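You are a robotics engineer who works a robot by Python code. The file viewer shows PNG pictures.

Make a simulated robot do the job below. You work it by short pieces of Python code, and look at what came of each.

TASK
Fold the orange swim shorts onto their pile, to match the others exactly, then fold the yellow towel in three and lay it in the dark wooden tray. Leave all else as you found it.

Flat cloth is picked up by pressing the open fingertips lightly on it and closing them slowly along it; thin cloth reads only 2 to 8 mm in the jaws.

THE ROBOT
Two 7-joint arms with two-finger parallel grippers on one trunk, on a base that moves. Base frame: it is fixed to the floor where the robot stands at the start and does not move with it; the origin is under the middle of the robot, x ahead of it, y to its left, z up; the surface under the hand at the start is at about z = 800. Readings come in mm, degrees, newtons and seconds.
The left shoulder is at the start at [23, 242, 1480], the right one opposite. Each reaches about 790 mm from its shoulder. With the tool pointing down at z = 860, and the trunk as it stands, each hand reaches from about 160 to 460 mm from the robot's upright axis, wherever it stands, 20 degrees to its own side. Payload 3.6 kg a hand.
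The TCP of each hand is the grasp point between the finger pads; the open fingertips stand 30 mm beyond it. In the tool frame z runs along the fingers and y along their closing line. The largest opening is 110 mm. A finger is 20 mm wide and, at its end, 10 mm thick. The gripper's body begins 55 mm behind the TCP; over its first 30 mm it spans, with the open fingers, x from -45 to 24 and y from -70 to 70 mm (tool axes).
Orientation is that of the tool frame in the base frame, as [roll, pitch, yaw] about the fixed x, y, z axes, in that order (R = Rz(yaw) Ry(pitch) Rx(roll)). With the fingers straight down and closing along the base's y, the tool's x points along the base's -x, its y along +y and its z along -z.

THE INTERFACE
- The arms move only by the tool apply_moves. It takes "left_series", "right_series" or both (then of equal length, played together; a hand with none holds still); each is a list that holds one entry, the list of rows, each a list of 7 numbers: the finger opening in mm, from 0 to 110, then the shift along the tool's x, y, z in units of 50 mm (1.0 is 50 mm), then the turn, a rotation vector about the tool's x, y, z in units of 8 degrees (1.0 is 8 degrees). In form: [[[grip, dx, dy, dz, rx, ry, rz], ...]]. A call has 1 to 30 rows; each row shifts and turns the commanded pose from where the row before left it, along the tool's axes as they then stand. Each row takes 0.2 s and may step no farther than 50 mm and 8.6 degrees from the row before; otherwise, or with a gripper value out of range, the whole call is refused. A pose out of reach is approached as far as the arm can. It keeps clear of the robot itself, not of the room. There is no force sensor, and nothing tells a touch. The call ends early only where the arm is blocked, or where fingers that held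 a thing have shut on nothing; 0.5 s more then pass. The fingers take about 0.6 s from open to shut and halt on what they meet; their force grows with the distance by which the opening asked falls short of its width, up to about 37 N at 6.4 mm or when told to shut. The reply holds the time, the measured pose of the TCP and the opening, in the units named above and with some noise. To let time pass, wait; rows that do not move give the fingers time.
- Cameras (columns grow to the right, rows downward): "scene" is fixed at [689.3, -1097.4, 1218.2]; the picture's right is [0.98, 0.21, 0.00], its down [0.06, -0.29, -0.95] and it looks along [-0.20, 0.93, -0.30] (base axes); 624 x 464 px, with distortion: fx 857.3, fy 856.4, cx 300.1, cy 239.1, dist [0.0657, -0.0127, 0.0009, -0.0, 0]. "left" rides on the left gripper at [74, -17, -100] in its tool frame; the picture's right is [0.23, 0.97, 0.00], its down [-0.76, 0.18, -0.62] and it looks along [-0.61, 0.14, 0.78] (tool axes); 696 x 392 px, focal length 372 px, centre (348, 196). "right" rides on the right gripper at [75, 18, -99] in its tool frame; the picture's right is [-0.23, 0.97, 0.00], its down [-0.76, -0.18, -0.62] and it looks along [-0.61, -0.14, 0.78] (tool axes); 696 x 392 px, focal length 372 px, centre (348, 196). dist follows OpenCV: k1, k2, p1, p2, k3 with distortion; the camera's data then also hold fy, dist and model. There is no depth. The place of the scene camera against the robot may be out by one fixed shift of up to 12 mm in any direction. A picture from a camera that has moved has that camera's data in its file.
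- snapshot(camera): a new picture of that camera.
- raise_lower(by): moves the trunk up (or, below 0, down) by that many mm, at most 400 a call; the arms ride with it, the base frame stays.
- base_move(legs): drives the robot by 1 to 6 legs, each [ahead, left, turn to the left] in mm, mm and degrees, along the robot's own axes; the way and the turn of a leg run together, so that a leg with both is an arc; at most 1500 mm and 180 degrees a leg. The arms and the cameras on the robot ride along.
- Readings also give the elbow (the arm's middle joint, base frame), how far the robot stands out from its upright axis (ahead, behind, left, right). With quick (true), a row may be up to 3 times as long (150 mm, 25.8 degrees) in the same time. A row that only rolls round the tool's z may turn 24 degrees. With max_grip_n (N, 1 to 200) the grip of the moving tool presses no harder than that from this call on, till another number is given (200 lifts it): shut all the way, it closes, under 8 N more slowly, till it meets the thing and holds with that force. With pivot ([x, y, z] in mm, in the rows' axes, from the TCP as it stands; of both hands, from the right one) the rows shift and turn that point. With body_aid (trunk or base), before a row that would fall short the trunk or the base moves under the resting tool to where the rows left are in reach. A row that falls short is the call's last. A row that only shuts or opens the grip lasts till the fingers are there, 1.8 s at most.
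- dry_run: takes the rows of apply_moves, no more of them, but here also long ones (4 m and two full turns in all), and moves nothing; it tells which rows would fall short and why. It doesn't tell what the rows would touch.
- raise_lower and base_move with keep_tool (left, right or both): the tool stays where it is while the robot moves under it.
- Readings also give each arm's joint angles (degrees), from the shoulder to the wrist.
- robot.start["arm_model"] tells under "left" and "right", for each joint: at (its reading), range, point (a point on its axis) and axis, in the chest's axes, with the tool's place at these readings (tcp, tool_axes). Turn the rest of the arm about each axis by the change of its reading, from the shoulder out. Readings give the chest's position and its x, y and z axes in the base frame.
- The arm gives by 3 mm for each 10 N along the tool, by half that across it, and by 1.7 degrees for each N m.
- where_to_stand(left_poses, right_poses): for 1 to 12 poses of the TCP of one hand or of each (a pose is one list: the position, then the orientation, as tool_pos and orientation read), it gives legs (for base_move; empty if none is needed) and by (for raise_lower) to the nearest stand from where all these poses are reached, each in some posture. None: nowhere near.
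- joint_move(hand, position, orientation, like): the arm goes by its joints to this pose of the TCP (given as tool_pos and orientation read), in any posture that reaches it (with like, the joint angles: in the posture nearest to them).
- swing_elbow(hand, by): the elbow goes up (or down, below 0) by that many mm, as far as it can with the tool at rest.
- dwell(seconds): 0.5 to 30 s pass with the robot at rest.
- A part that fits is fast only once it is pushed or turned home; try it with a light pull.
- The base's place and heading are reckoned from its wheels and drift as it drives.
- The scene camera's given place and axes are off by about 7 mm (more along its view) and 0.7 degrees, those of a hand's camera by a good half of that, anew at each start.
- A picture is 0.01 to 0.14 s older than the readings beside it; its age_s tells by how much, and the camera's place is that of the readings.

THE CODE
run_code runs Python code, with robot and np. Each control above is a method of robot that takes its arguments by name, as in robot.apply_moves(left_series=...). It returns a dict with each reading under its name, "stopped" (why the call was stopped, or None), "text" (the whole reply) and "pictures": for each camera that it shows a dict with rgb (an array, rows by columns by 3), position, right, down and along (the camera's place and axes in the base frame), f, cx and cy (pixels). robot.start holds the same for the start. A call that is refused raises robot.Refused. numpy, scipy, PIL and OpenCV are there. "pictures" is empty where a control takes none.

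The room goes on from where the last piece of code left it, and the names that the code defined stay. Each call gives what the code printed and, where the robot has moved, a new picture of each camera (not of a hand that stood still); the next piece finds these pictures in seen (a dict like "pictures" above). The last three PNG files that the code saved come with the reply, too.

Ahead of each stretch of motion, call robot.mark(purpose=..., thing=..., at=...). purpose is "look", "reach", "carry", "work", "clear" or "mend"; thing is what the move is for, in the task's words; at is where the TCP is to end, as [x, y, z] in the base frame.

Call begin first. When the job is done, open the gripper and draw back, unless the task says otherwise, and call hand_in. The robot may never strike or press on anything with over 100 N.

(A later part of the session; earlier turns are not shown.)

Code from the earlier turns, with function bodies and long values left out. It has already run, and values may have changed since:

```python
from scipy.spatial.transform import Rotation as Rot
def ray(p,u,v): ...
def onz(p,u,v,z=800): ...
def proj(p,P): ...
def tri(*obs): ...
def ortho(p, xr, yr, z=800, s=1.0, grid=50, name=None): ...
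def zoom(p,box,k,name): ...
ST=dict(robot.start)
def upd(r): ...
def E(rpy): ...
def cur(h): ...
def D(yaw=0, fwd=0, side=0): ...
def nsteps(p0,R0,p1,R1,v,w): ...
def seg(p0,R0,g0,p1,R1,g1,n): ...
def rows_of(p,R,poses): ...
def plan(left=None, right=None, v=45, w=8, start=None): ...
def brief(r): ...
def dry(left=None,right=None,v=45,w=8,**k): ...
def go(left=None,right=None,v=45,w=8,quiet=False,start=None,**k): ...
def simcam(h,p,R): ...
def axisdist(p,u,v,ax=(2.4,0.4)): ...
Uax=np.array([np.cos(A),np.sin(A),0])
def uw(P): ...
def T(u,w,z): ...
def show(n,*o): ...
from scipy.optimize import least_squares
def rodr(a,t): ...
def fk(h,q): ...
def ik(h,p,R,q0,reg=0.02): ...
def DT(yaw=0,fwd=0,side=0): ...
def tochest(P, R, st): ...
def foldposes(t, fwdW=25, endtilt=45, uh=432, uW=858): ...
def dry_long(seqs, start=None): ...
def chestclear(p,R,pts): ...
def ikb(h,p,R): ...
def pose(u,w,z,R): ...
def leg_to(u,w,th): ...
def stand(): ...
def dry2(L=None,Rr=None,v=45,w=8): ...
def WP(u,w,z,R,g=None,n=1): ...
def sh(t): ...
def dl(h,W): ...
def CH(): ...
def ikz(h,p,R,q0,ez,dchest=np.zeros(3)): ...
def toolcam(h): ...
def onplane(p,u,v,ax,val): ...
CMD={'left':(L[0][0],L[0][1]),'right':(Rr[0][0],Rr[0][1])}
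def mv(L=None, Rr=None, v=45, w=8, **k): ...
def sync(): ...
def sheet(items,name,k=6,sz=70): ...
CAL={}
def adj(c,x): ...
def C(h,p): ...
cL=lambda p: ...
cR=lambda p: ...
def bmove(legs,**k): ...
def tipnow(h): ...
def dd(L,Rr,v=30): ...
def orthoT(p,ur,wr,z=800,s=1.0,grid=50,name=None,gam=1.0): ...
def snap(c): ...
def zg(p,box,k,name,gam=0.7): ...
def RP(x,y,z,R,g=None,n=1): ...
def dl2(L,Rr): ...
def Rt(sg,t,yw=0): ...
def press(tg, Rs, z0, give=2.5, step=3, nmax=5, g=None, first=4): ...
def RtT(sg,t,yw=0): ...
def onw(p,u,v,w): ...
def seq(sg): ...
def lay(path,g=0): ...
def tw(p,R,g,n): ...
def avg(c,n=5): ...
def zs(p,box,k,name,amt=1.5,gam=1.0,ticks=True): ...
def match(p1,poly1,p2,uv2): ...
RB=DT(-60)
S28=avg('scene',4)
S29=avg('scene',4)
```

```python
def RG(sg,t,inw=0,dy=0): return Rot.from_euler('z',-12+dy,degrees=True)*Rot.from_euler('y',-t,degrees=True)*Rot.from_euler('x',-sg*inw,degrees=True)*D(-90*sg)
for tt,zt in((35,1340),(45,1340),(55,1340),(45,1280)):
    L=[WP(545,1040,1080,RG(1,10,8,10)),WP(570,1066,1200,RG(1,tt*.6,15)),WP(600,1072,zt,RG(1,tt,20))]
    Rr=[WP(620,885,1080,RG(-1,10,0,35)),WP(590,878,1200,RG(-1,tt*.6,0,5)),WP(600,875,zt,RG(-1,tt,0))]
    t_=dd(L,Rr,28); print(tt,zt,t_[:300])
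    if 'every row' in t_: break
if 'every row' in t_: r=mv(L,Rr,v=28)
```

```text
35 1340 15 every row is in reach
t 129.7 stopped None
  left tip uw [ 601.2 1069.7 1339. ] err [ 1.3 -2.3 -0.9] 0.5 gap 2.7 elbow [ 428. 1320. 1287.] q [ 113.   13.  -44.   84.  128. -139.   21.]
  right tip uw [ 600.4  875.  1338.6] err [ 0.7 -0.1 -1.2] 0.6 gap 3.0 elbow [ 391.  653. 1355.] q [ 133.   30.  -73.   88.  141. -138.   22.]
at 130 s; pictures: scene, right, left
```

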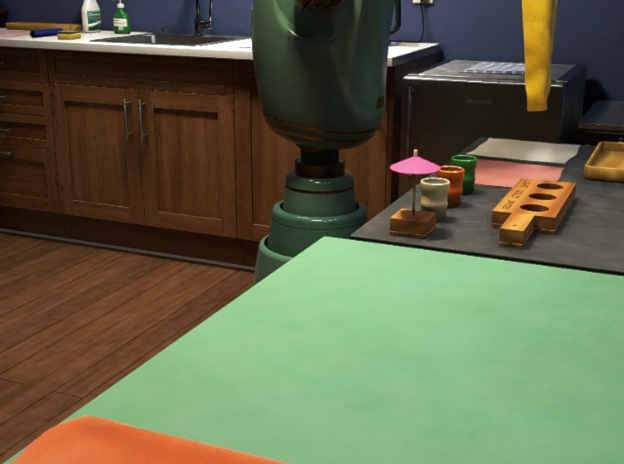

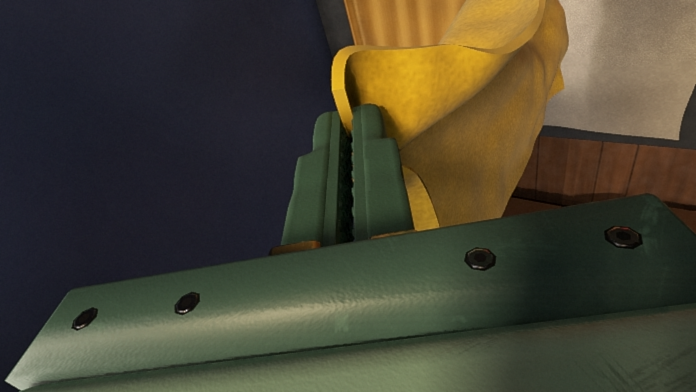

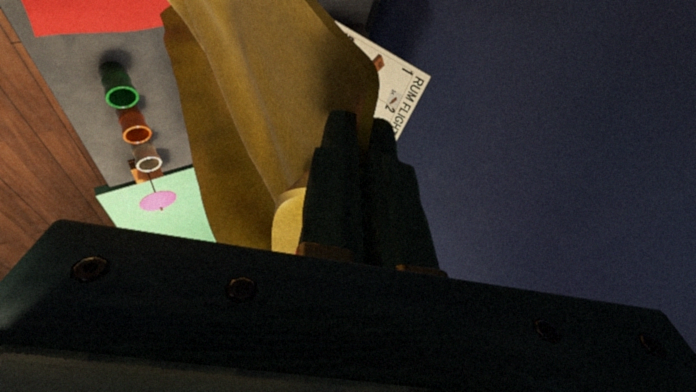

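```python
S30=seen['scene']; print('bottom',onw(S30,528,110,870),onw(S30,547,109,870))
L=[WP(640,1074,1372,RG(1,38,20),0,3)]; Rr=[WP(640,872,1372,RG(-1,38,0),0,3)]
t_=dd(L,Rr,28); print(t_)
if 'every row' in t_:
    robot.mark(purpose='carry',thing='yellow towel',at=list(T(450,-130,940).round()))
    r=mv(L,Rr,v=28)
    l=leg_to(105,-90,0); print(l); r=bmove([l])
```

```text
bottom [607.5 870.  942.7] [644.7 870.  946.9]
3 every row is in reach
t 134.8 stopped None
  left tip uw [ 640.6 1072.1 1370.8] err [ 0.9 -2.  -1. ] 0.6 gap 2.7 elbow [ 428. 1290. 1299.] q [ 115.    7.  -39.   70.  118. -139.    8.]
  right tip uw [ 640.4  871.4 1369.4] err [ 0.6 -0.7 -2.4] 0.6 gap 3.0 elbow [ 404.  679. 1353.] q [ 130.   25.  -67.   76.  134. -141.   15.]
[9.1, -1106.4, -2.5]
  left tip uw [ 679.5   -8.  1370.6] [140.9, 15.6, 63.7] gap 2.7 elbow [ 474.  216. 1299.] q [ 115.    7.  -39.   70.  118. -139.    8.]
  right tip uw [ 673.5 -208.5 1369.4] [-142.7, 0.1, -103.5] gap 3.0 elbow [ 431. -393. 1353.] q [ 130.   25.  -67.   76.  134. -141.   15.]
t 141.4 stopped None stand (array([112.2, -47.2]), 0.5999999999999996) chest [151.2, -81.2, 1190.2] [580.0, 300.0, 340.0, 430.0]
at 142 s; pictures: scene, right, left
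```

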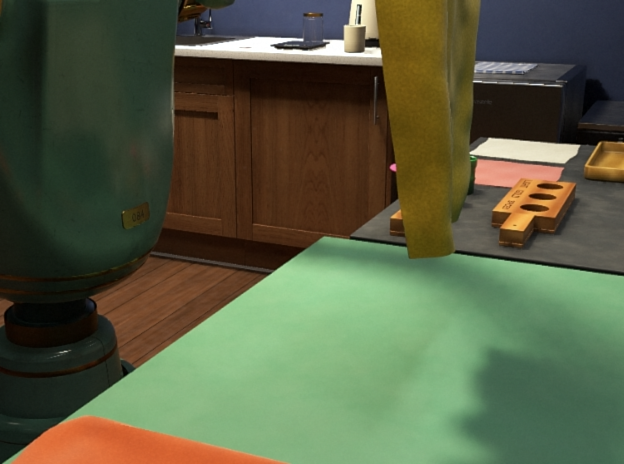

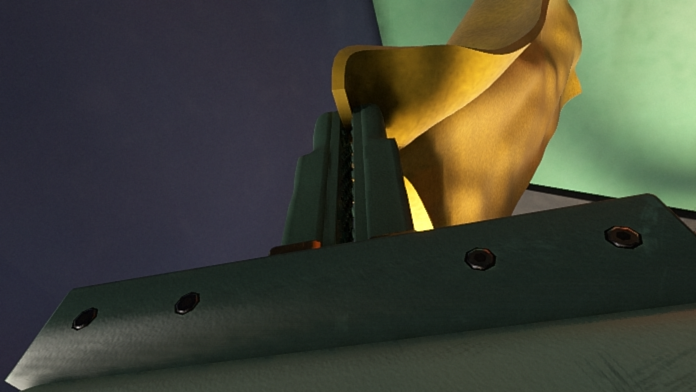

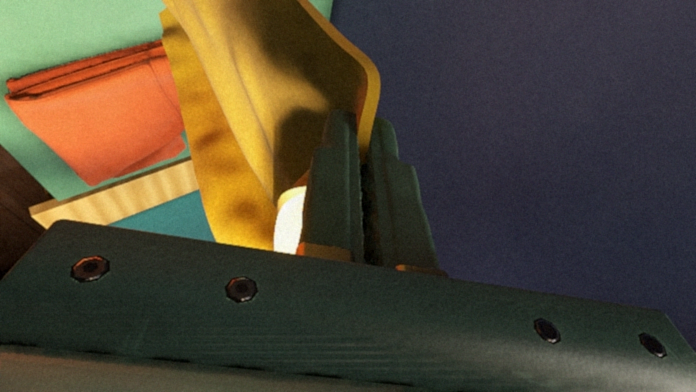

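```python
S31=seen['scene']; print('bottom',onw(S31,409,258,-235),onw(S31,453,252,-235),onw(S31,455,221,10))
def both(path,sep,wc=-108,inw=20,g=0):
    L=[];Rr=[]
    for i,(u,z,t) in enumerate(path):
        s_=sep[i] if isinstance(sep,(list,tuple)) else sep
        L.append(WP(u,wc+s_/2,z,RG(1,t,inw),g)); Rr.append(WP(u,wc-s_/2,z,RG(-1,t,0),g))
    return L,Rr
path=[(800,1310,48),(875,1235,55),(830,1198,55),(740,1165,52),(640,1095,48),(540,1005,42),(460,935,30)]
t_=dd(*both(path,[206,212,212,212,212,212,212]),35); print(t_)
if 'every row' in t_:
    robot.mark(purpose='work',thing='yellow towel',at=list(T(450,-108,965).round()))
    r=mv(*both(path[:5],[206,212,212,212,212]),v=30)
```

```text
bottom [ 696.5 -235.   975.4] [ 735.4 -235.   986.2] [676.8  10.  942.1]
24 left hand would fall short: row 22, 23, 24 (row 22: joint 4 at its end (1 is at the shoulder); short by 6.0 mm and 1.0 degrees; the last pose is in reach with the trunk moved by 50.0 mm)
right hand would fall short: row 20, 21, 22, 23, 24 (row 20: joint 4 at its end (1 is at the shoulder); short by 8.0 mm and 0.0 degrees; the last pose is in reach with the trunk moved by 100.0 mm)
at 144 s; pictures: scene
```

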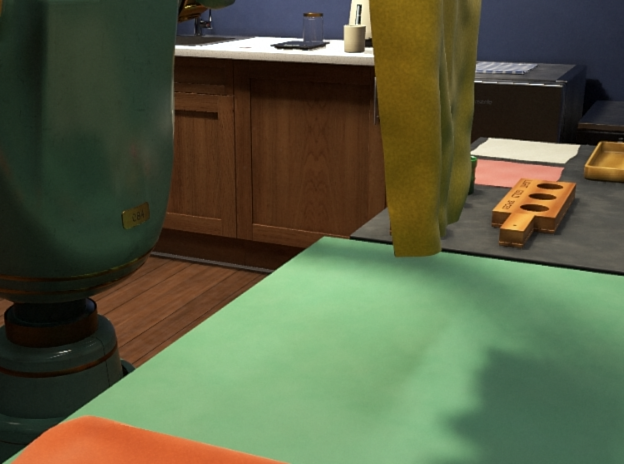

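```python
path=[(800,1310,48),(875,1235,55),(830,1198,52),(740,1165,42),(640,1095,30),(540,1005,14),(460,935,0)]
t_=dd(*both(path,[206,212,212,212,212,212,212]),35); print(t_)
if 'every row' in t_:
    robot.mark(purpose='work',thing='yellow towel',at=list(T(450,-108,965).round()))
    r=mv(*both(path[:5],[206,212,212,212,212]),v=30)
```

```text
24 every row is in reach
t 148.2 stopped None
  left tip uw [ 638.6   -2.4 1094. ] err [-1.4 -0.4 -0.9] 0.4 gap 2.7 elbow [ 466.  287. 1093.] q [  76.   20.  -46.  112.  102. -127.   18.]
  right tip uw [ 637.8 -213.7 1092.8] err [-2.1  0.2 -2.2] 0.2 gap 3.0 elbow [ 440. -473. 1187.] q [  96.   42.  -68.  117.  112. -124.   23.]
at 148 s; pictures: scene, right, left
```

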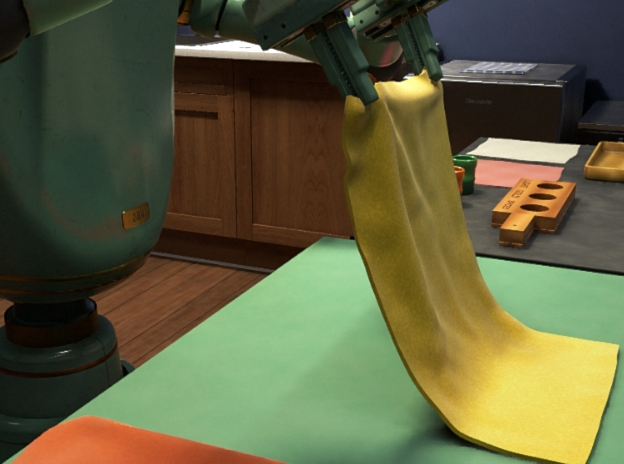

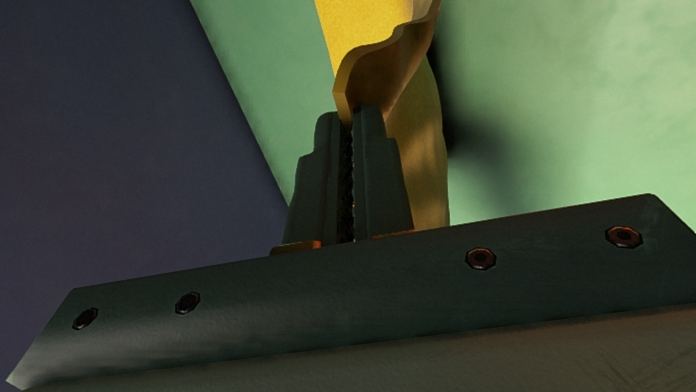

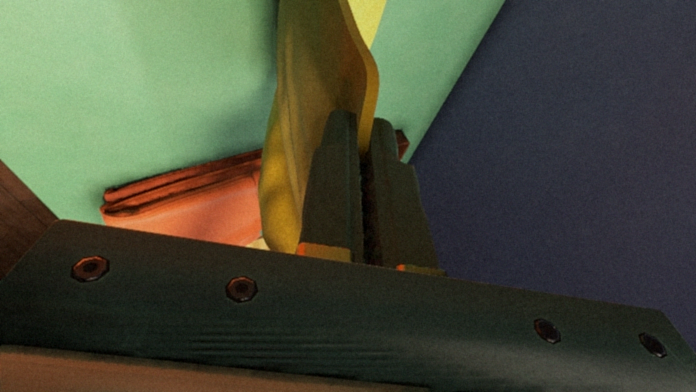

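```python
S32=avg('scene',3); zs(S32,(320,50,480,170),8,'z1.png',0.6,0.7)
pts=[(T(396,287,800),(324.5,236.5)),(T(638+1,-213.7,1092.8),(366,105)),(T(638.6+1,-2.4,1094),(434,82)),
     (T(610.5,-298.1,803)+38*Uax+[0,0,0],(341,451)),(T(610.5,-298.1,803)-38*Uax,(265,430)),(T(613.6,-91.8,805.6)+37*Uax,(407,357)),(T(408.8,-361.1,804),(78,425)),(T(678,873.2,808),(563.5,173.5))]
for P,uv in pts: print(proj(S32,P).round(1),uv)
f=lambda x: np.r_[np.concatenate([proj(adj(S32,x),P)-uv for P,uv in pts])/2.5,x[:3]/9,x[3:]/0.7]
r_=least_squares(f,np.zeros(6)); CAL['scene']=r_.x; print(r_.x.round(2),(r_.fun[:16]*2.5).round(1))
cS=lambda p:C('scene',p)
for n,uv in(('far left',(618,345)),('far mid',(589,460)),('left edge',(540,333)),('right edge',(470,441)),('right edge',(555,462))): print(n,uw(onz(cS(S32),*uv,804)))
```

```text
[322.  242.1] (324.5, 236.5)
[359.  117.7] (366, 105)
[426.5  87.8] (434, 82)
[329.7 453.3] (341, 451)
[254.2 435.3] (265, 430)
[402. 360.] (407, 357)
[ 68.1 430.1] (78, 425)
[557.9 177. ] (563.5, 173.5)
[-7.48  5.77  5.52 -0.02 -0.02  0.26] [ 2.5  1.6  1.6  4.7 -0.3 -1.3 -1.5 -3.1 -1.8  0.3  3.2 -2.3 -2.2  0.8
 -1.1 -0.9]
far left [854.7  31.3 804. ]
far mid [ 852.3 -229.4  804. ]
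left edge [770.   29.9 804. ]
right edge [ 752.1 -241.   804. ]
right edge [ 826.3 -244.8  804. ]
at 150 s; pictures: z1.png
```

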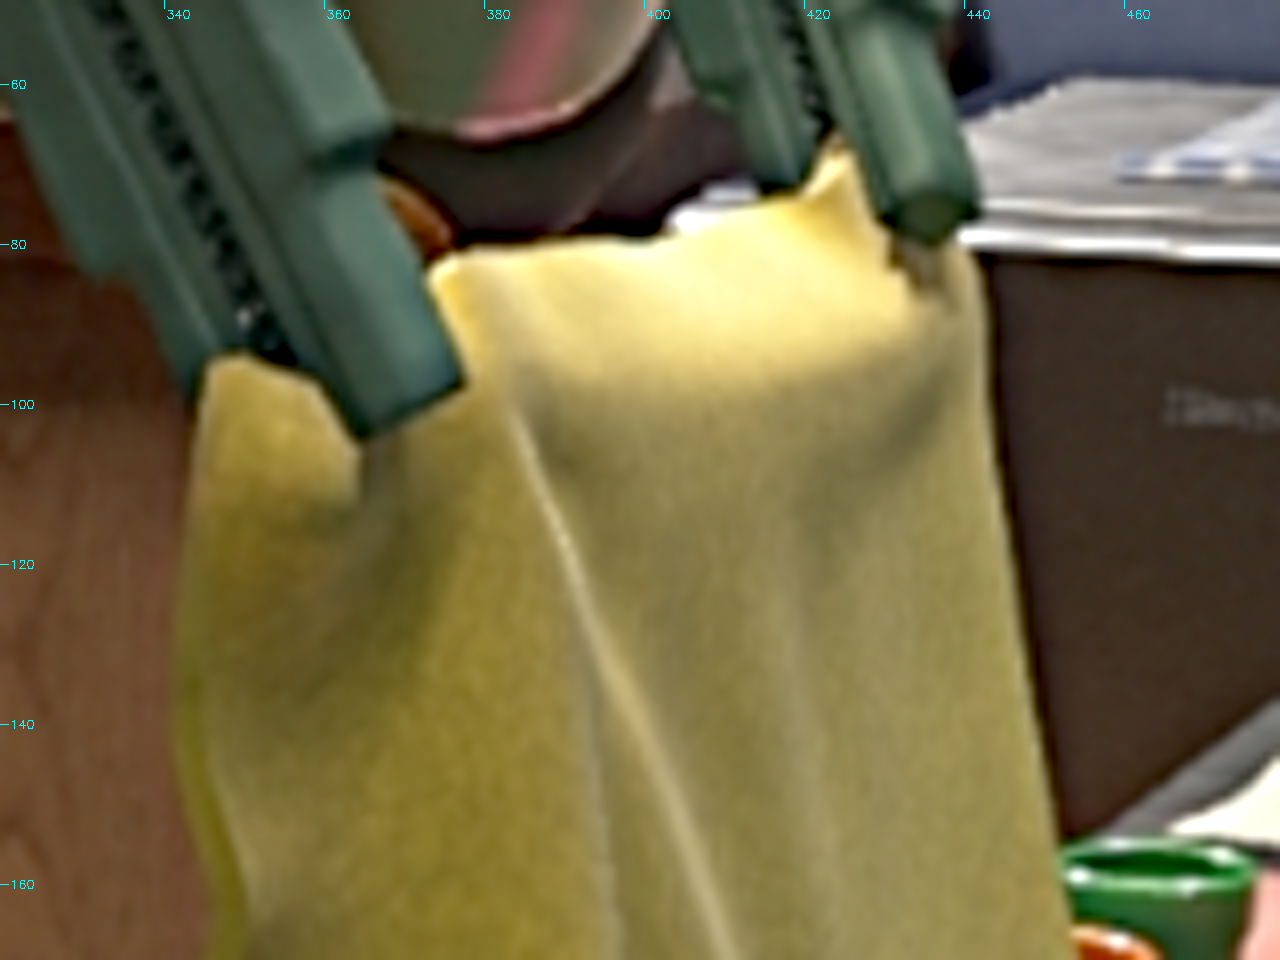

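```python
pth=[(545,1010,14),(465,940,0),(445,915,0)]
t_=dd(*both(pth,[222,228,228],wc=-103,inw=18),28); print(t_)
if 'every row' in t_: r=mv(*both(pth,[222,228,228],wc=-103,inw=18),v=26)
```

```text
11 every row is in reach
t 152.3 stopped None
  left tip uw [440.8  10.6 916. ] err [-3.8 -0.2  1. ] 0.7 gap 2.7 elbow [ 393.  341. 1010.] q [  56.   32.  -60.  133.  109. -121.   37.]
  right tip uw [ 439.3 -214.8  914.6] err [-5.3  1.8 -0.4] 1.1 gap 2.7 elbow [ 403. -504. 1116.] q [  79.   49.  -82.  138.  116. -116.   36.]
at 152 s; pictures: scene, right, left
```

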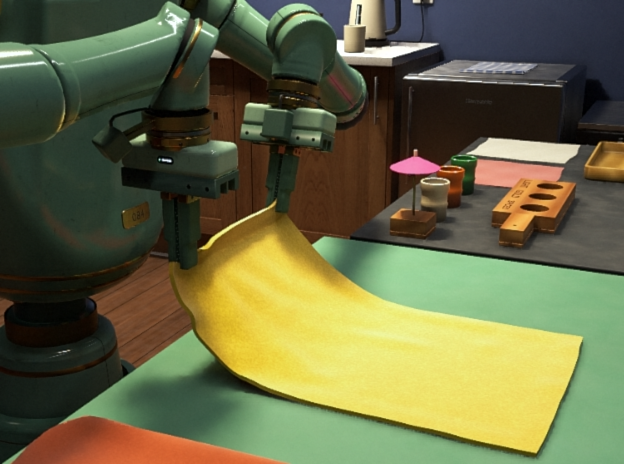

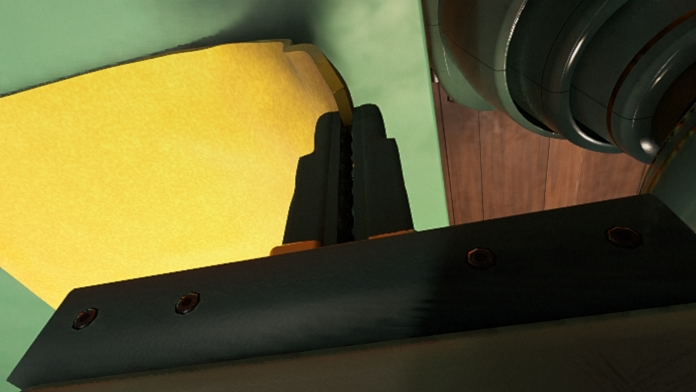

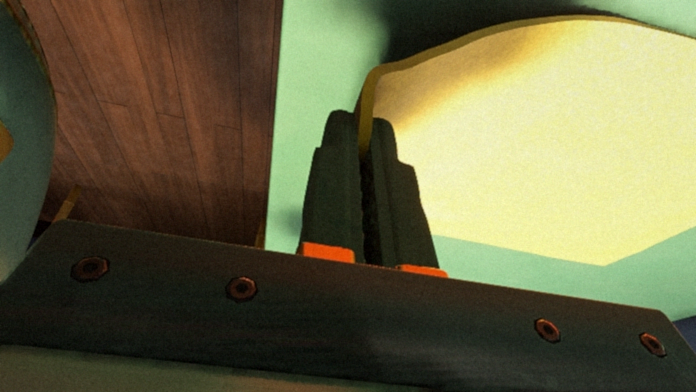

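```python
S33,L33,R33=avg('scene',3),seen['left'],seen['right']
zs(S33,(160,180,600,464),3.4,'z1.png',0.6,0.8)
a,b,s_=cL(L33),cR(R33),cS(S33)
print('L cam: far right corner',uw(onz(a,605,265,804)),'right edge',uw(onz(a,440,236,804)),'left edge',uw(onz(a,690,33,804)),uw(onz(a,620,19,804)),'table edge',uw(onz(a,275,100,800)))
print('R cam: right edge',uw(onz(b,2,97,804)),uw(onz(b,100,70,804)),'far edge',uw(onz(b,2,268,804)),uw(onz(b,55,308,804)),'table edge',uw(onz(b,437,120,800)))
print('scene: far right',uw(onz(s_,538,451,804)),'far left',uw(onz(s_,582,337,804)),'right edge',uw(onz(s_,330,406,804)),'left edge',uw(onz(s_,420,309,804)))
prof=[(170,263),(174,288),(192,316),(196,332),(215,356),(240,377),(275,392),(330,406),(538,451)]
Pp=np.array([onw(s_,u,v,-243) for u,v in prof]); print(Pp, np.linalg.norm(np.diff(Pp,axis=0),axis=1).sum())
```

```text
L cam: far right corner [ 814.4 -247.6  804. ] right edge [ 595.  -247.9  804. ] left edge [625.1  30.  804. ] [582.1  27.3 804. ] table edge [392.9 -93.2 800. ]
R cam: right edge [ 674.5 -235.3  804. ] [ 599.2 -236.3  804. ] far edge [813.6 -87.5 804. ] [811.4 -18.2 804. ] table edge [ 388.2 -146.3  800. ]
scene: far right [ 810.2 -232.9  804. ] far left [815.5  37.8 804. ] right edge [ 612.5 -232.2  804. ] left edge [621.4  45.2 804. ]
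[[ 443.7 -243.   932. ]
 [ 446.9 -243.   905.9]
 [ 466.6 -243.   878.7]
 [ 470.4 -243.   861.9]
 [ 491.5 -243.   839.3]
 [ 519.5 -243.   821.5]
 [ 558.3 -243.   812.9]
 [ 616.9 -243.   810.3]
 [ 811.4 -243.   809.9]] 434.1019087021705
at 152 s; pictures: z1.png
```

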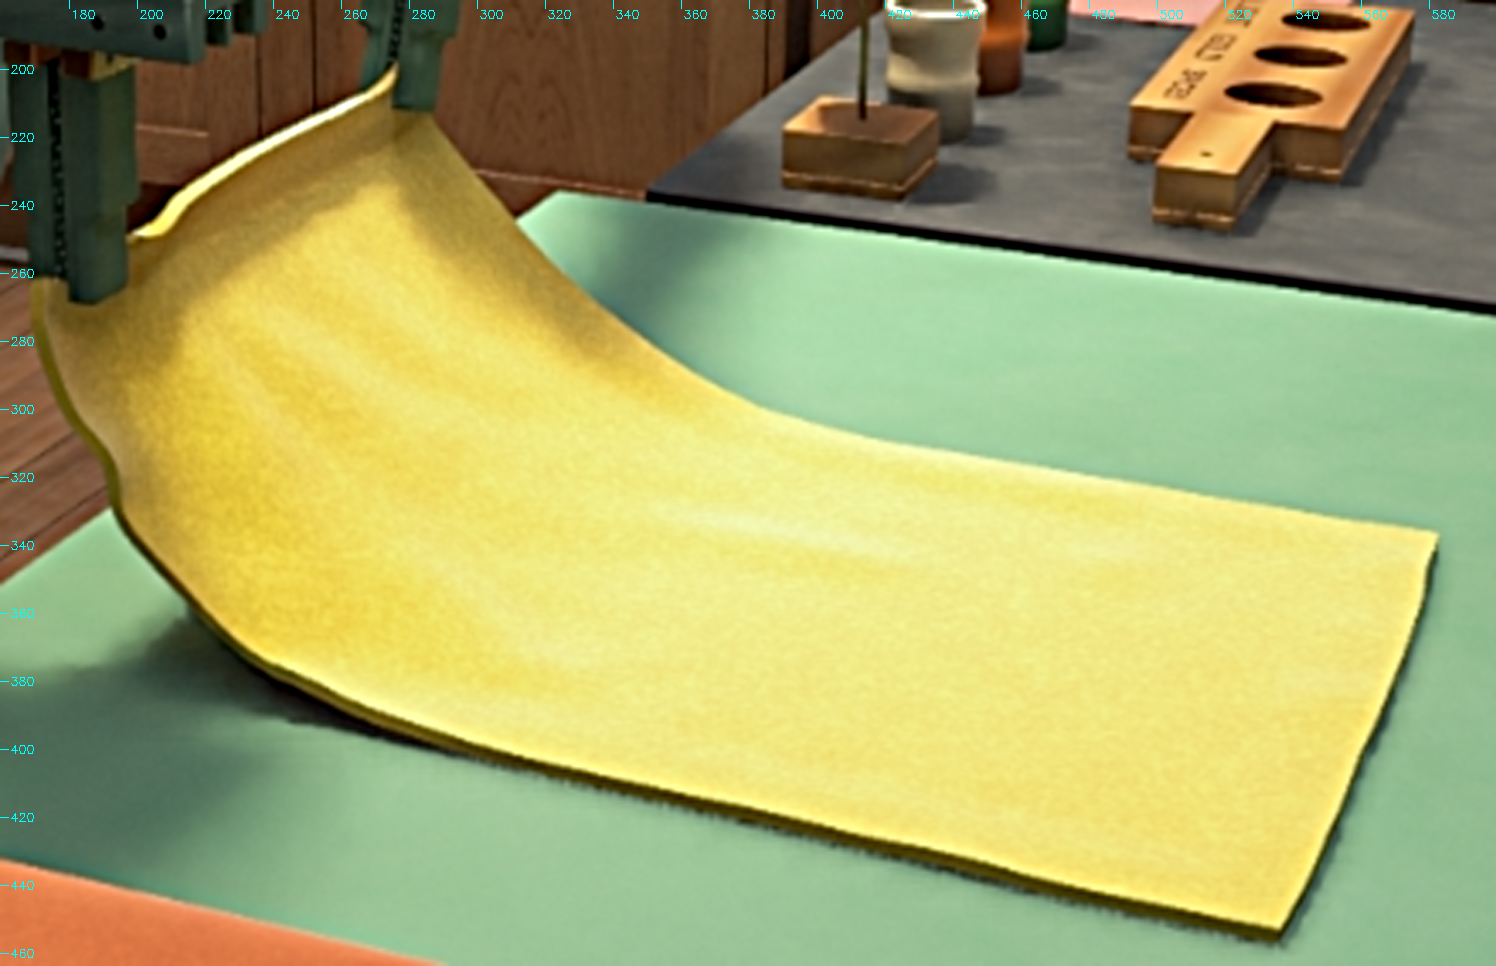

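```python
pth=[(490,926,-4),(548,918,-10),(598,888,-17),(630,848,-22),(639,824,-24)]
t_=dd(*both(pth,226,wc=-98,inw=14),25); print(t_)
if 'every row' in t_:
    robot.mark(purpose='work',thing='yellow towel',at=list(T(650,-98,850).round()))
    r=mv(*both(pth,226,wc=-98,inw=14),v=25)
```

```text
13 every row is in reach
t 155.4 stopped None
  left tip uw [634.6  13.9 823.8] err [-4.1 -1.1 -0.3] 0.6 gap 2.7 elbow [ 462.  189. 1049.] q [  69.    3.  -54.   42.  116. -127.  -11.]
  right tip uw [ 633.1 -208.1  821.8] err [-5.6  2.7 -2.3] 0.7 gap 2.7 elbow [ 474. -345. 1076.] q [  76.   16.  -77.   50.  128. -127.  -11.]
at 155 s; pictures: scene, right, left
```

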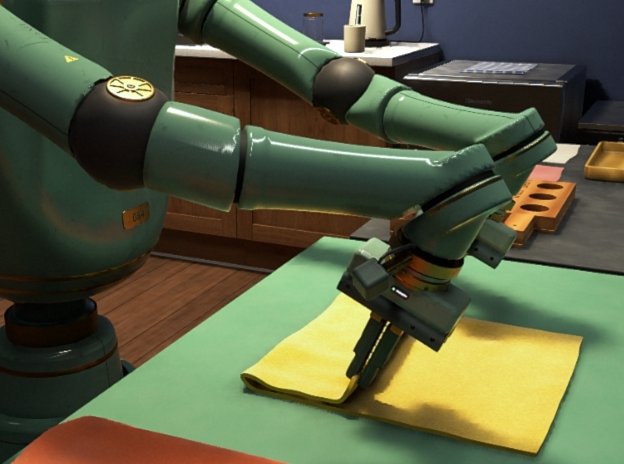

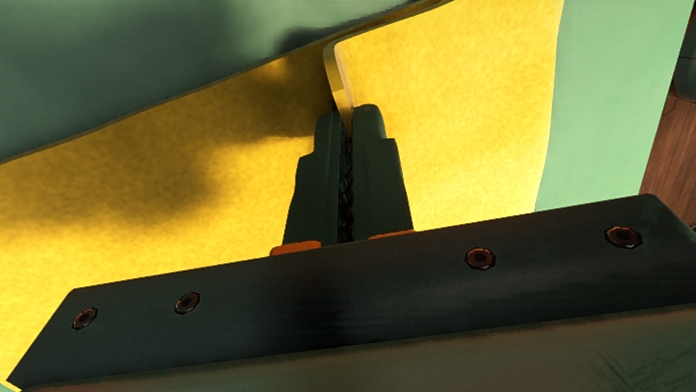

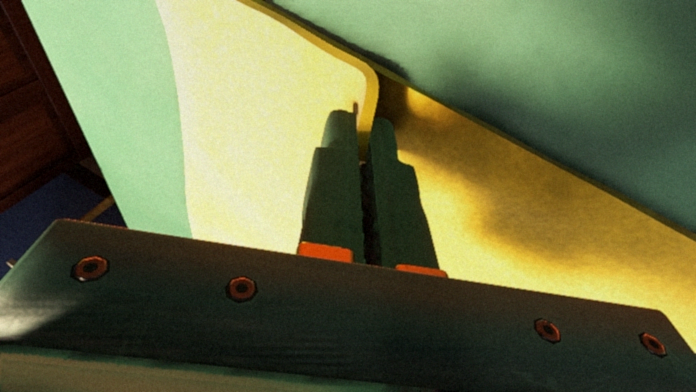

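```python
S34=seen['scene']; print('fold',onw(cS(S34),242,375,-235))
L=[WP(643,15,829,RG(1,-22,14),26,3),WP(665,25,872,RG(1,-10,6),40,3),WP(700,66,875,RG(1,0,0),46,3)]
Rr=[WP(643,-211,829,RG(-1,-22,0),26,3),WP(665,-205,872,RG(-1,-10,0),40,3),WP(700,-158,875,RG(-1,0,0),46,3)]
t_=dd(L,Rr,30); print(t_)
if 'every row' in t_:
    robot.mark(purpose='clear',thing='yellow towel',at=list(T(665,-98,900).round()))
    r=mv(L,Rr,v=30)
    robot.mark(purpose='reach',thing='yellow towel',at=list(T(805,-104,835).round()))
    r=bmove([leg_to(198,-104,0)])
```

```text
fold [ 517.5 -235.   819.7]
9 every row is in reach
t 157.7 stopped None
  left tip uw [697.1  66.2 874.8] err [-2.6  0.1 -0.2] 0.6 gap 46.7 elbow [ 466.  236. 1064.] q [  72.   12.  -58.   64.   99. -124.   -6.]
  right tip uw [ 695.3 -157.2  873.1] err [-4.5  0.8 -1.9] 0.4 gap 46.7 elbow [ 480. -350. 1095.] q [  79.   17.  -74.   66.  106. -112.   -6.]
  left tip uw [782.2   4.7 875. ] [-179.5, -0.1, 77.2] gap 46.7 elbow [ 554.  176. 1064.] q [  72.   12.  -58.   64.   99. -124.   -6.]
  right tip uw [ 778.5 -218.7  873.1] [179.6, 0.1, -102.5] gap 46.7 elbow [ 561. -409. 1095.] q [  79.   17.  -74.   66.  106. -112.   -6.]
t 159.7 stopped None stand (array([ 197. , -105.5]), 0.1999999999999993) chest [221.6, -153.6, 1190.2] [640.0, 320.0, 360.0, 380.0]
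at 160 s; pictures: scene, right, left
```

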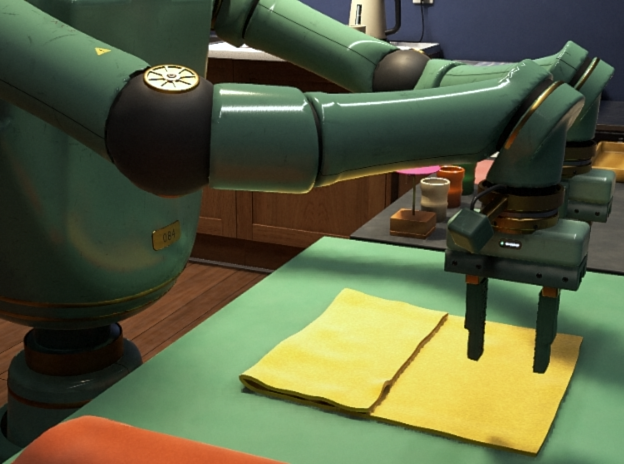

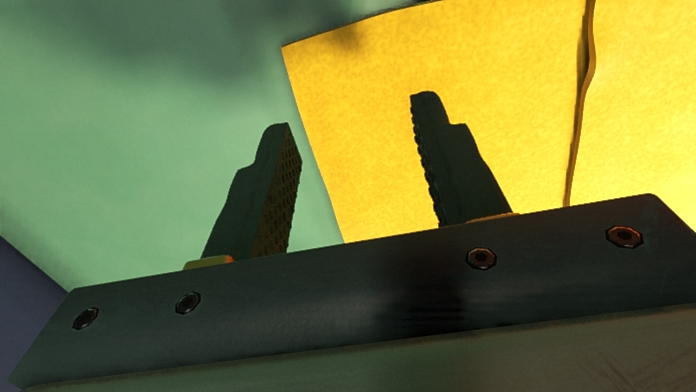

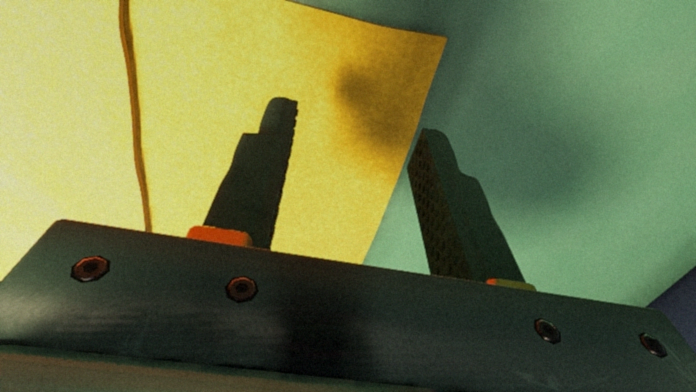

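```python
L35,R35,S35=seen['left'],seen['right'],seen['scene']; a,b,s_=cL(L35),cR(R35),cS(S35)
print('L: corner',uw(onz(a,446,38,805)),'far edge',uw(onz(a,412,145,805)),'flap edge',uw(onz(a,121,20,812)),uw(onz(a,144,220,812)))
print('R: corner',uw(onz(b,282,46,805)),'far edge',uw(onz(b,310,135,805)),'flap edge',uw(onz(b,596,60,814)),uw(onz(b,571,190,812)))
print('S: fold R',onw(s_,240,376,-235),'fold L',onw(s_,345,290,35),'flap R',onw(s_,371,412,-232),'flap L',onw(s_,448,314,35),'far R',onw(s_,538,451,-235))
zs(S35,(220,270,600,464),4,'z1.png',0.5,0.8)
```

```text
L: corner [823.6  30.4 805. ] far edge [826.4 -32.7 805. ] flap edge [667.7   7.  812. ] [ 662.1 -125.8  812. ]
R: corner [ 809.8 -239.7  805. ] far edge [ 811.4 -186.3  805. ] flap edge [ 655.1 -197.2  814. ] [ 655.6 -109.2  812. ]
S: fold R [ 515.2 -235.   818.1] fold L [524.5  35.  818.3] flap R [ 654.7 -232.   806.7] flap L [659.6  35.  807.5] far R [ 810.5 -235.   805.2]
at 160 s; pictures: z1.png
```

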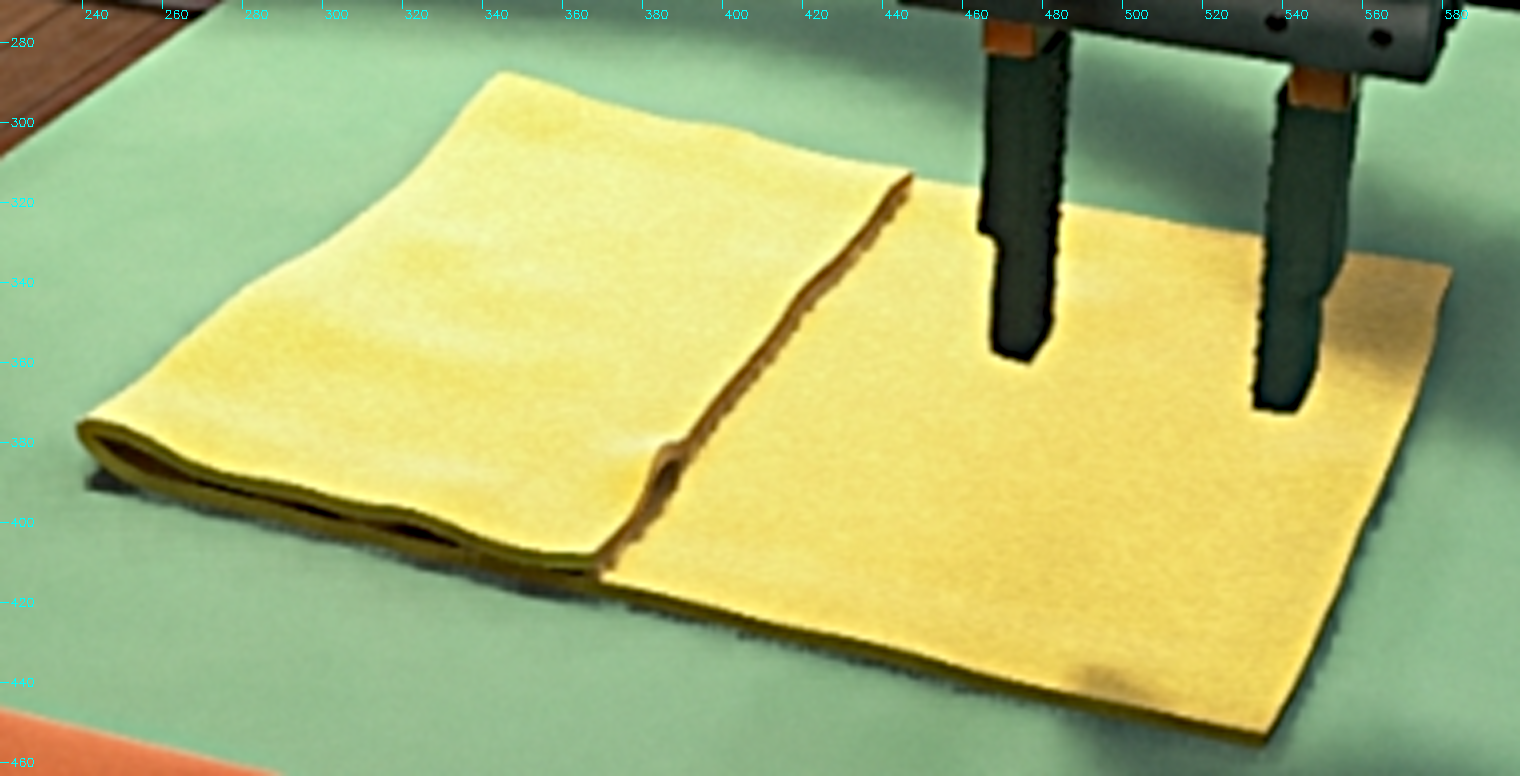

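```python
sync()
RA={'left':DT(-90,0,0),'right':DT(90,0,0)}
tg={'left':(815,7),'right':(803,-217)}
t_=dd([WP(*tg['left'],800,RA['left'],46,4)],[WP(*tg['right'],798,RA['right'],46,4)]); print(t_)
if 'every row' in t_: zz=press(tg,RA,{'left':803.5,'right':801},give=1.8,step=2.5,first=5)
```

```text
4 every row is in reach
t 161.8 stopped None
  left tip uw [814.8   6.9 805.4] err [-0.1 -0.1  1.9] 0.5 gap 47.0 elbow [ 554.  127. 1062.] q [  72.    2.  -58.   38.   83. -105.  -28.]
  right tip uw [ 803.6 -216.8  800.9] err [ 0.7  0.2 -0.1] 0.3 gap 46.7 elbow [ 558. -361. 1070.] q [  74.    8.  -73.   45.   95. -100.  -24.]
   z {'left': 803.5, 'right': 801} give {'left': np.float64(1.9), 'right': np.float64(-0.1)}
t 162.3 stopped None
  left tip uw [814.8   6.9 805.5] err [-0.1 -0.1  2. ] 0.5 gap 47.0 elbow [ 554.  127. 1062.] q [  72.    3.  -58.   38.   83. -105.  -28.]
  right tip uw [ 803.4 -216.9  800. ] err [0.5 0.1 1.5] 0.3 gap 46.7 elbow [ 558. -361. 1069.] q [  74.    8.  -73.   45.   95. -100.  -24.]
   z {'left': 803.5, 'right': 798.5} give {'left': np.float64(2.0), 'right': np.float64(1.5)}
at 162 s; pictures: scene, right, left
```

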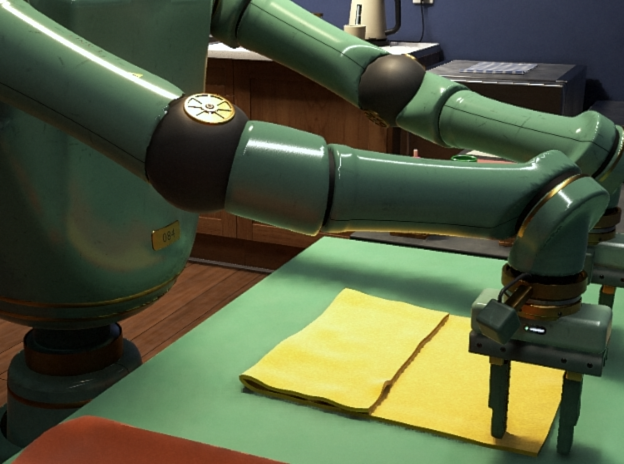

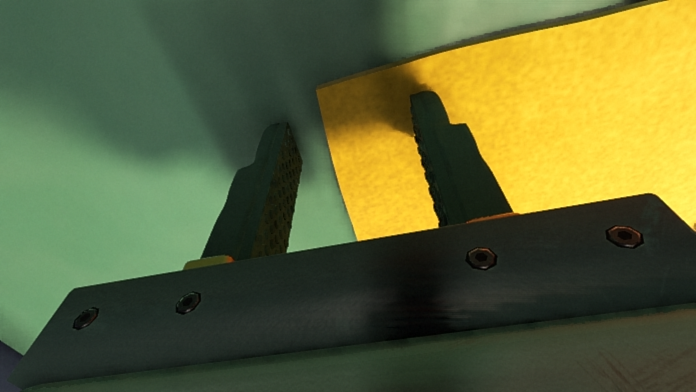

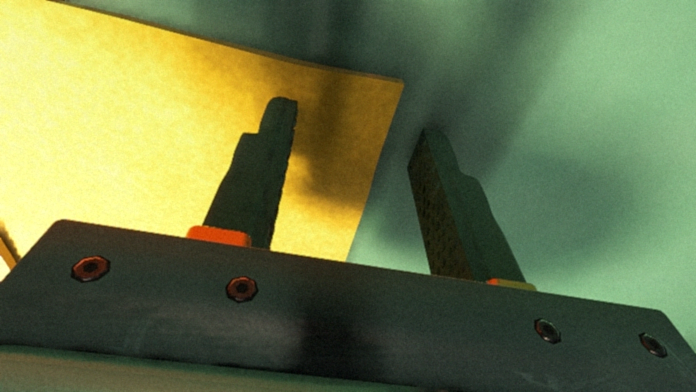

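```python
r=mv([WP(795,7,803.7,RA['left'],0,8),(None,None,0,2)],[WP(783,-217,798.7,RA['right'],0,8),(None,None,0,2)])
```

```text
t 164.4 stopped None
  left tip uw [796.1   6.6 805.2] err [ 1.1 -0.2  1.5] 0.4 gap 4.3 elbow [ 546.  153. 1044.] q [  68.    7.  -58.   51.   85. -109.  -20.]
  right tip uw [ 784.9 -216.7  800.5] err [1.8 0.2 1.8] 0.2 gap 5.9 elbow [ 552. -386. 1061.] q [  73.   12.  -74.   56.   95. -102.  -17.]
at 164 s; pictures: scene, right, left
```

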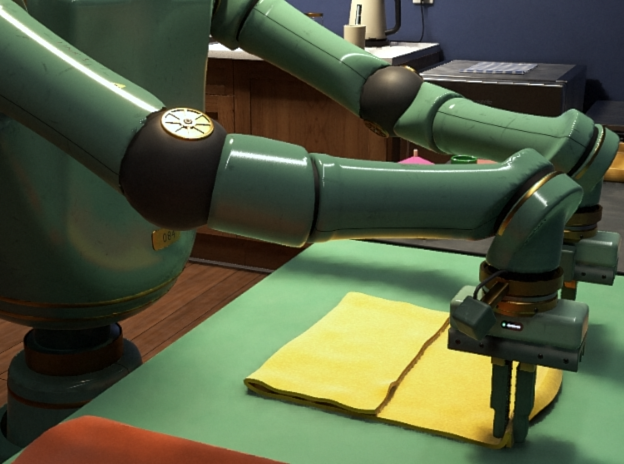

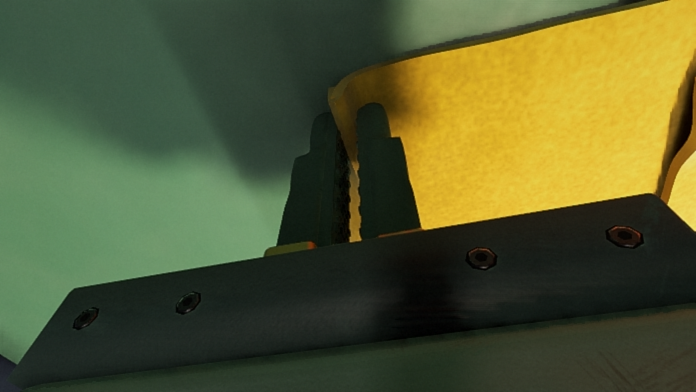

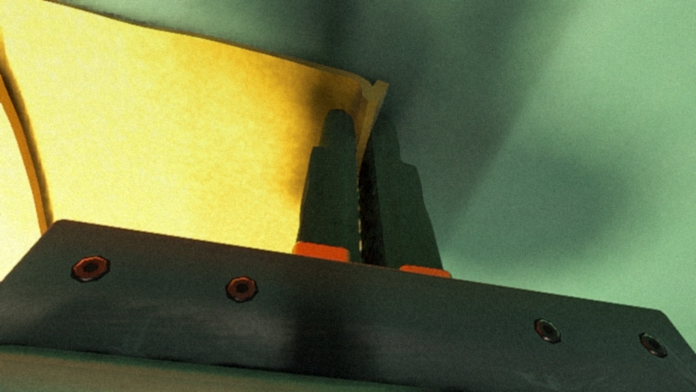

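```python
def both2(path,du=12,wl=7,wr=-217,g=0,dz=3):
    return [WP(u+du,wl,z+dz,RG(1,t),g) for u,z,t in path],[WP(u,wr,z,RG(-1,t),g) for u,z,t in path]
for te in(45,38,30):
    pth=[(772,850,2),(728,898,8),(668,918,16),(610,902,te*.6),(570,866,te*.85),(552,838,te)]
    t_=dd(*both2(pth),28); print(te,t_[:250])
    if 'every row' in t_: break
if 'every row' in t_:
    robot.mark(purpose='work',thing='yellow towel',at=list(T(535,-105,860).round()))
    r=mv(*both2(pth),v=28)
```

```text
45 16 every row is in reach
t 168.8 stopped None
  left tip uw [564.8   7.7 840.6] err [ 0.7  0.7 -0.5] 0.2 gap 4.1 elbow [436. 295. 976.] q [  47.   36.  -92.  138.   38. -128.   46.]
  right tip uw [ 553.1 -216.6  836.4] err [ 1.1  0.4 -1.6] 0.1 gap 5.7 elbow [ 484. -491. 1013.] q [  61.   33. -109.  139.   47. -133.   64.]
at 169 s; pictures: scene, right, left
```

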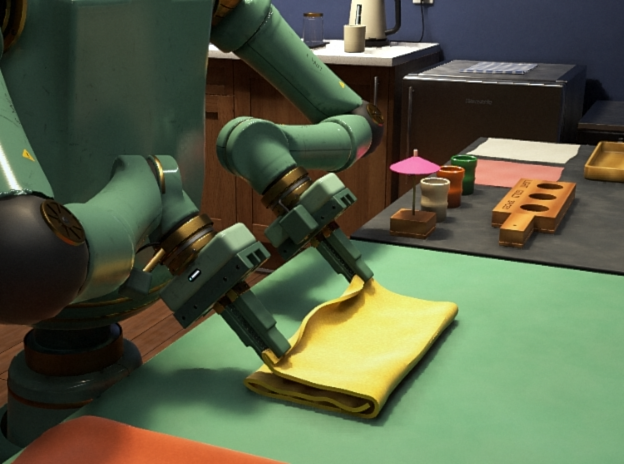

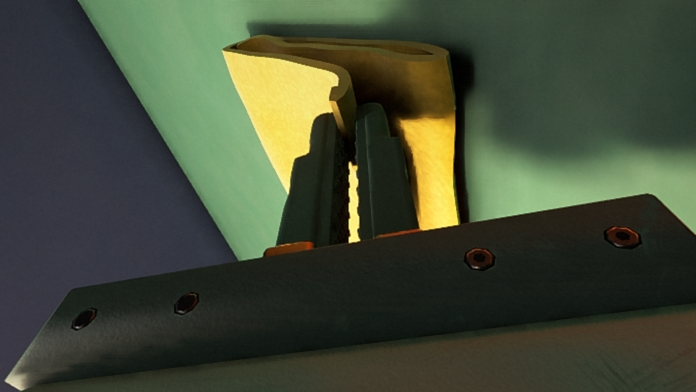

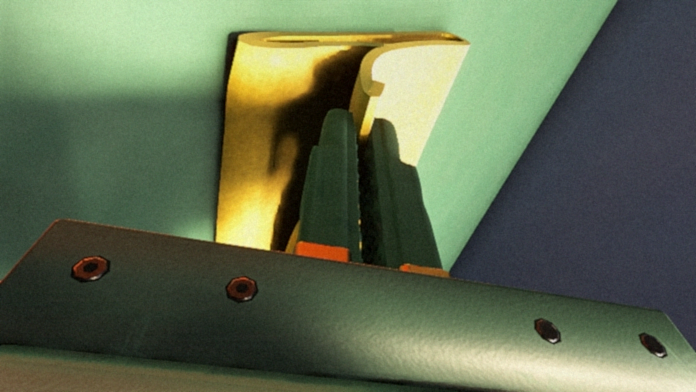

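```python
L0_,R0_=both2([(549,831,45)]); r=mv(L0_,R0_,v=10)
L=[WP(561,7,842,RG(1,42),24,3),WP(545,12,875,RG(1,25),36,3),WP(590,20,885,DT(-45,15),46),WP(600,20,875,DT(-2,22),52)]
Rr=[WP(549,-217,839,RG(-1,42),24,3),WP(533,-222,873,RG(-1,25),36,3),WP(580,-228,885,DT(45,15),46),WP(590,-226,875,DT(-2,22),52)]
t_=dd(L,Rr,35); print(t_)
if 'every row' in t_:
    robot.mark(purpose='clear',thing='yellow towel',at=list(T(540,-105,900).round()))
    r=mv(L[:2],Rr[:2],v=35)
```

```text
t 169.5 stopped None
  left tip uw [562.2   7.4 833.2] err [ 1.1  0.4 -0.9] 0.2 gap 4.1 elbow [434. 295. 974.] q [  47.   36.  -94.  137.   36. -127.   46.]
  right tip uw [ 550.2 -217.3  829.7] err [ 1.1 -0.2 -1.3] 0.2 gap 5.7 elbow [ 482. -492. 1010.] q [  61.   33. -110.  138.   45. -132.   64.]
19 every row is in reach
t 171.8 stopped None
  left tip uw [545.9  11.9 874.3] err [ 0.9  0.  -0.7] 0.3 gap 36.2 elbow [456. 290. 989.] q [  50.   34.  -75.  142.   84. -143.   53.]
  right tip uw [ 534.  -222.   871.3] err [ 0.9  0.  -1.7] 0.2 gap 35.6 elbow [ 504. -503. 1053.] q [  69.   36.  -94.  144.   81. -130.   60.]
at 172 s; pictures: scene, right, left
```

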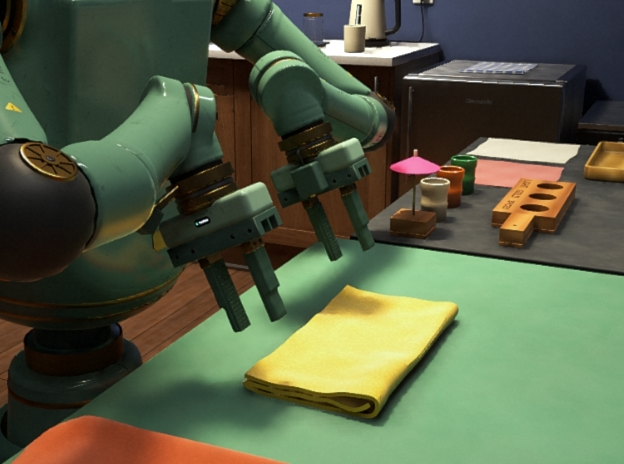

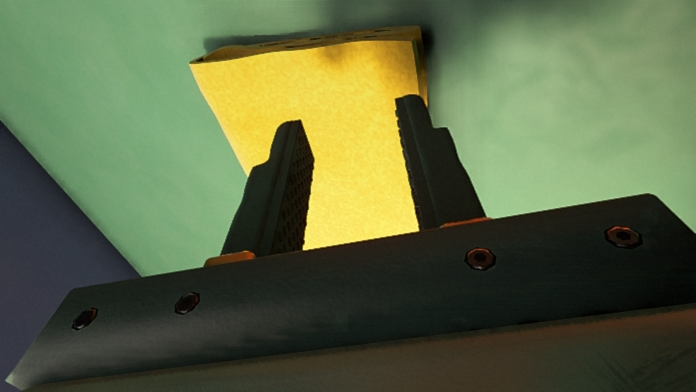

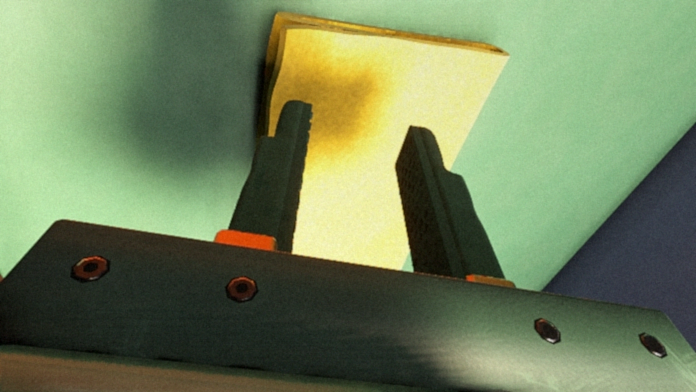

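```python
L36,R36=seen['left'],seen['right']; a,b=cL(L36),cR(R36)
nl,fl,nr,fr=uw(onz(a,275,13,814)),uw(onz(a,508,55,818)),uw(onz(b,420,27,814)),uw(onz(b,190,63,818)); print(nl,fl,nr,fr,'mid edge',uw(onz(a,400,30,806)),uw(onz(b,310,37,804)))
ml,mr=(nl+fl)/2,(nr+fr)/2; print(ml,mr)
L=[WP(585,20,888,DT(-45,20),50),WP(ml[0],ml[1]-12,860,DT(-2,22),56)]
Rr=[WP(575,-228,888,DT(45,20),50),WP(mr[0],mr[1]+12,860,DT(-2,22),56)]
rows,_=plan(L,Rr,35,8.4,CMD); r=robot.dry_run(**{h+'_series':[x] for h,x in rows.items()}); print(len(rows['left']),r['text'])
if 'every row' in r['text']:
    robot.mark(purpose='reach',thing='yellow towel',at=list(T(ml[0]-11,ml[1]-30,835).round()))
    r=mv(L,Rr,v=35,w=8.4)
```

```text
[529.3  35.9 814. ] [675.7  28.5 818. ] [ 521. -242.  814.] [ 670.7 -236.1  818. ] mid edge [600.9  32.5 806. ] [ 586.4 -239.8  804. ]
[602.5  32.2 816. ] [ 595.85 -239.05  816.  ]
13 every row is in reach
t 175.0 stopped None
  left tip uw [603.7  19.9 859.8] err [ 1.2 -0.4 -0.2] 0.2 gap 57.2 elbow [440. 285. 972.] q [  44.   33.  -60.  131.   79. -134.  118.]
  right tip uw [ 596.3 -227.   858.6] err [ 0.5  0.1 -1.4] 0.2 gap 54.5 elbow [ 489. -512. 1039.] q [  63.   37.  -82.  131.   80. -121.  130.]
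at 175 s; pictures: scene, right, left
```

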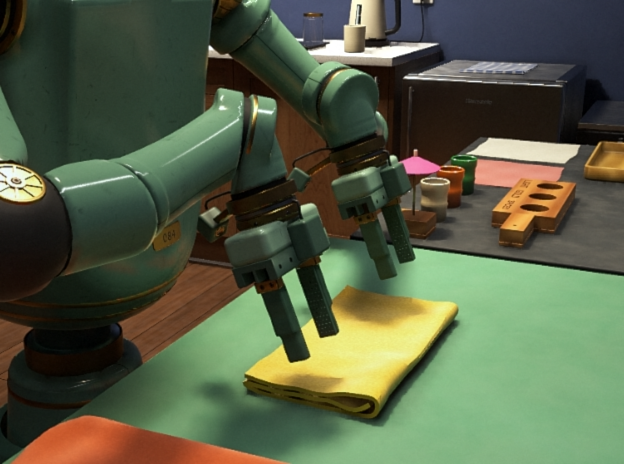

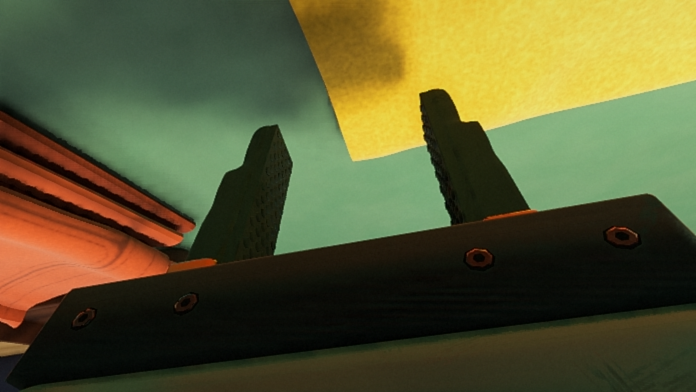

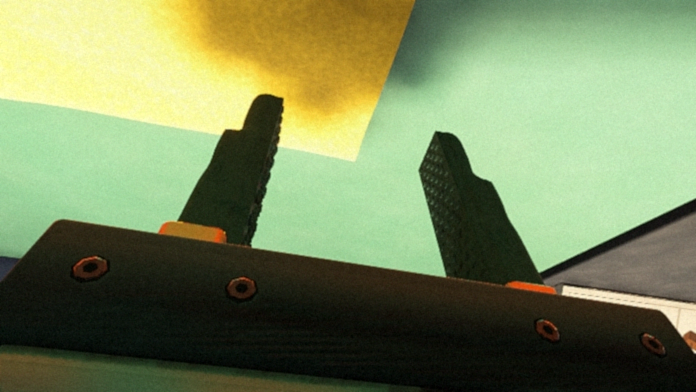

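```python
RS={'left':DT(-2,22,-4),'right':DT(-2,22,4)}
tg={'left':(ml[0]+1,ml[1]-13),'right':(mr[0]+1,mr[1]+13)}
zz=press(tg,RS,{'left':809,'right':806},give=2.2,step=2.5,first=4)
```

```text
t 176.3 stopped None
  left tip uw [604.6  19.2 810.3] err [0.9 0.1 1.3] 0.3 gap 57.0 elbow [408. 297. 958.] q [  37.   35.  -60.  126.   62. -114.  103.]
  right tip uw [ 598.2 -226.2  809.1] err [ 1.2 -0.3  3.1] 0.6 gap 54.3 elbow [ 460. -523. 1014.] q [  55.   40.  -82.  127.   63. -106.  120.]
   z {'left': 809, 'right': 806} give {'left': np.float64(1.5), 'right': np.float64(4.5)}
t 176.7 stopped None
  left tip uw [604.5  19.2 809.8] err [0.8 0.2 2. ] 0.5 gap 57.0 elbow [408. 297. 958.] q [  36.   35.  -60.  126.   62. -113.  103.]
  right tip uw [ 598.2 -226.3  809.1] err [ 1.1 -0.4  3. ] 0.7 gap 54.5 elbow [ 460. -523. 1014.] q [  55.   40.  -82.  127.   63. -106.  120.]
   z {'left': np.float64(807.7677571980887), 'right': 806} give {'left': np.float64(2.2), 'right': np.float64(4.4)}
at 177 s; pictures: scene, right, left
```

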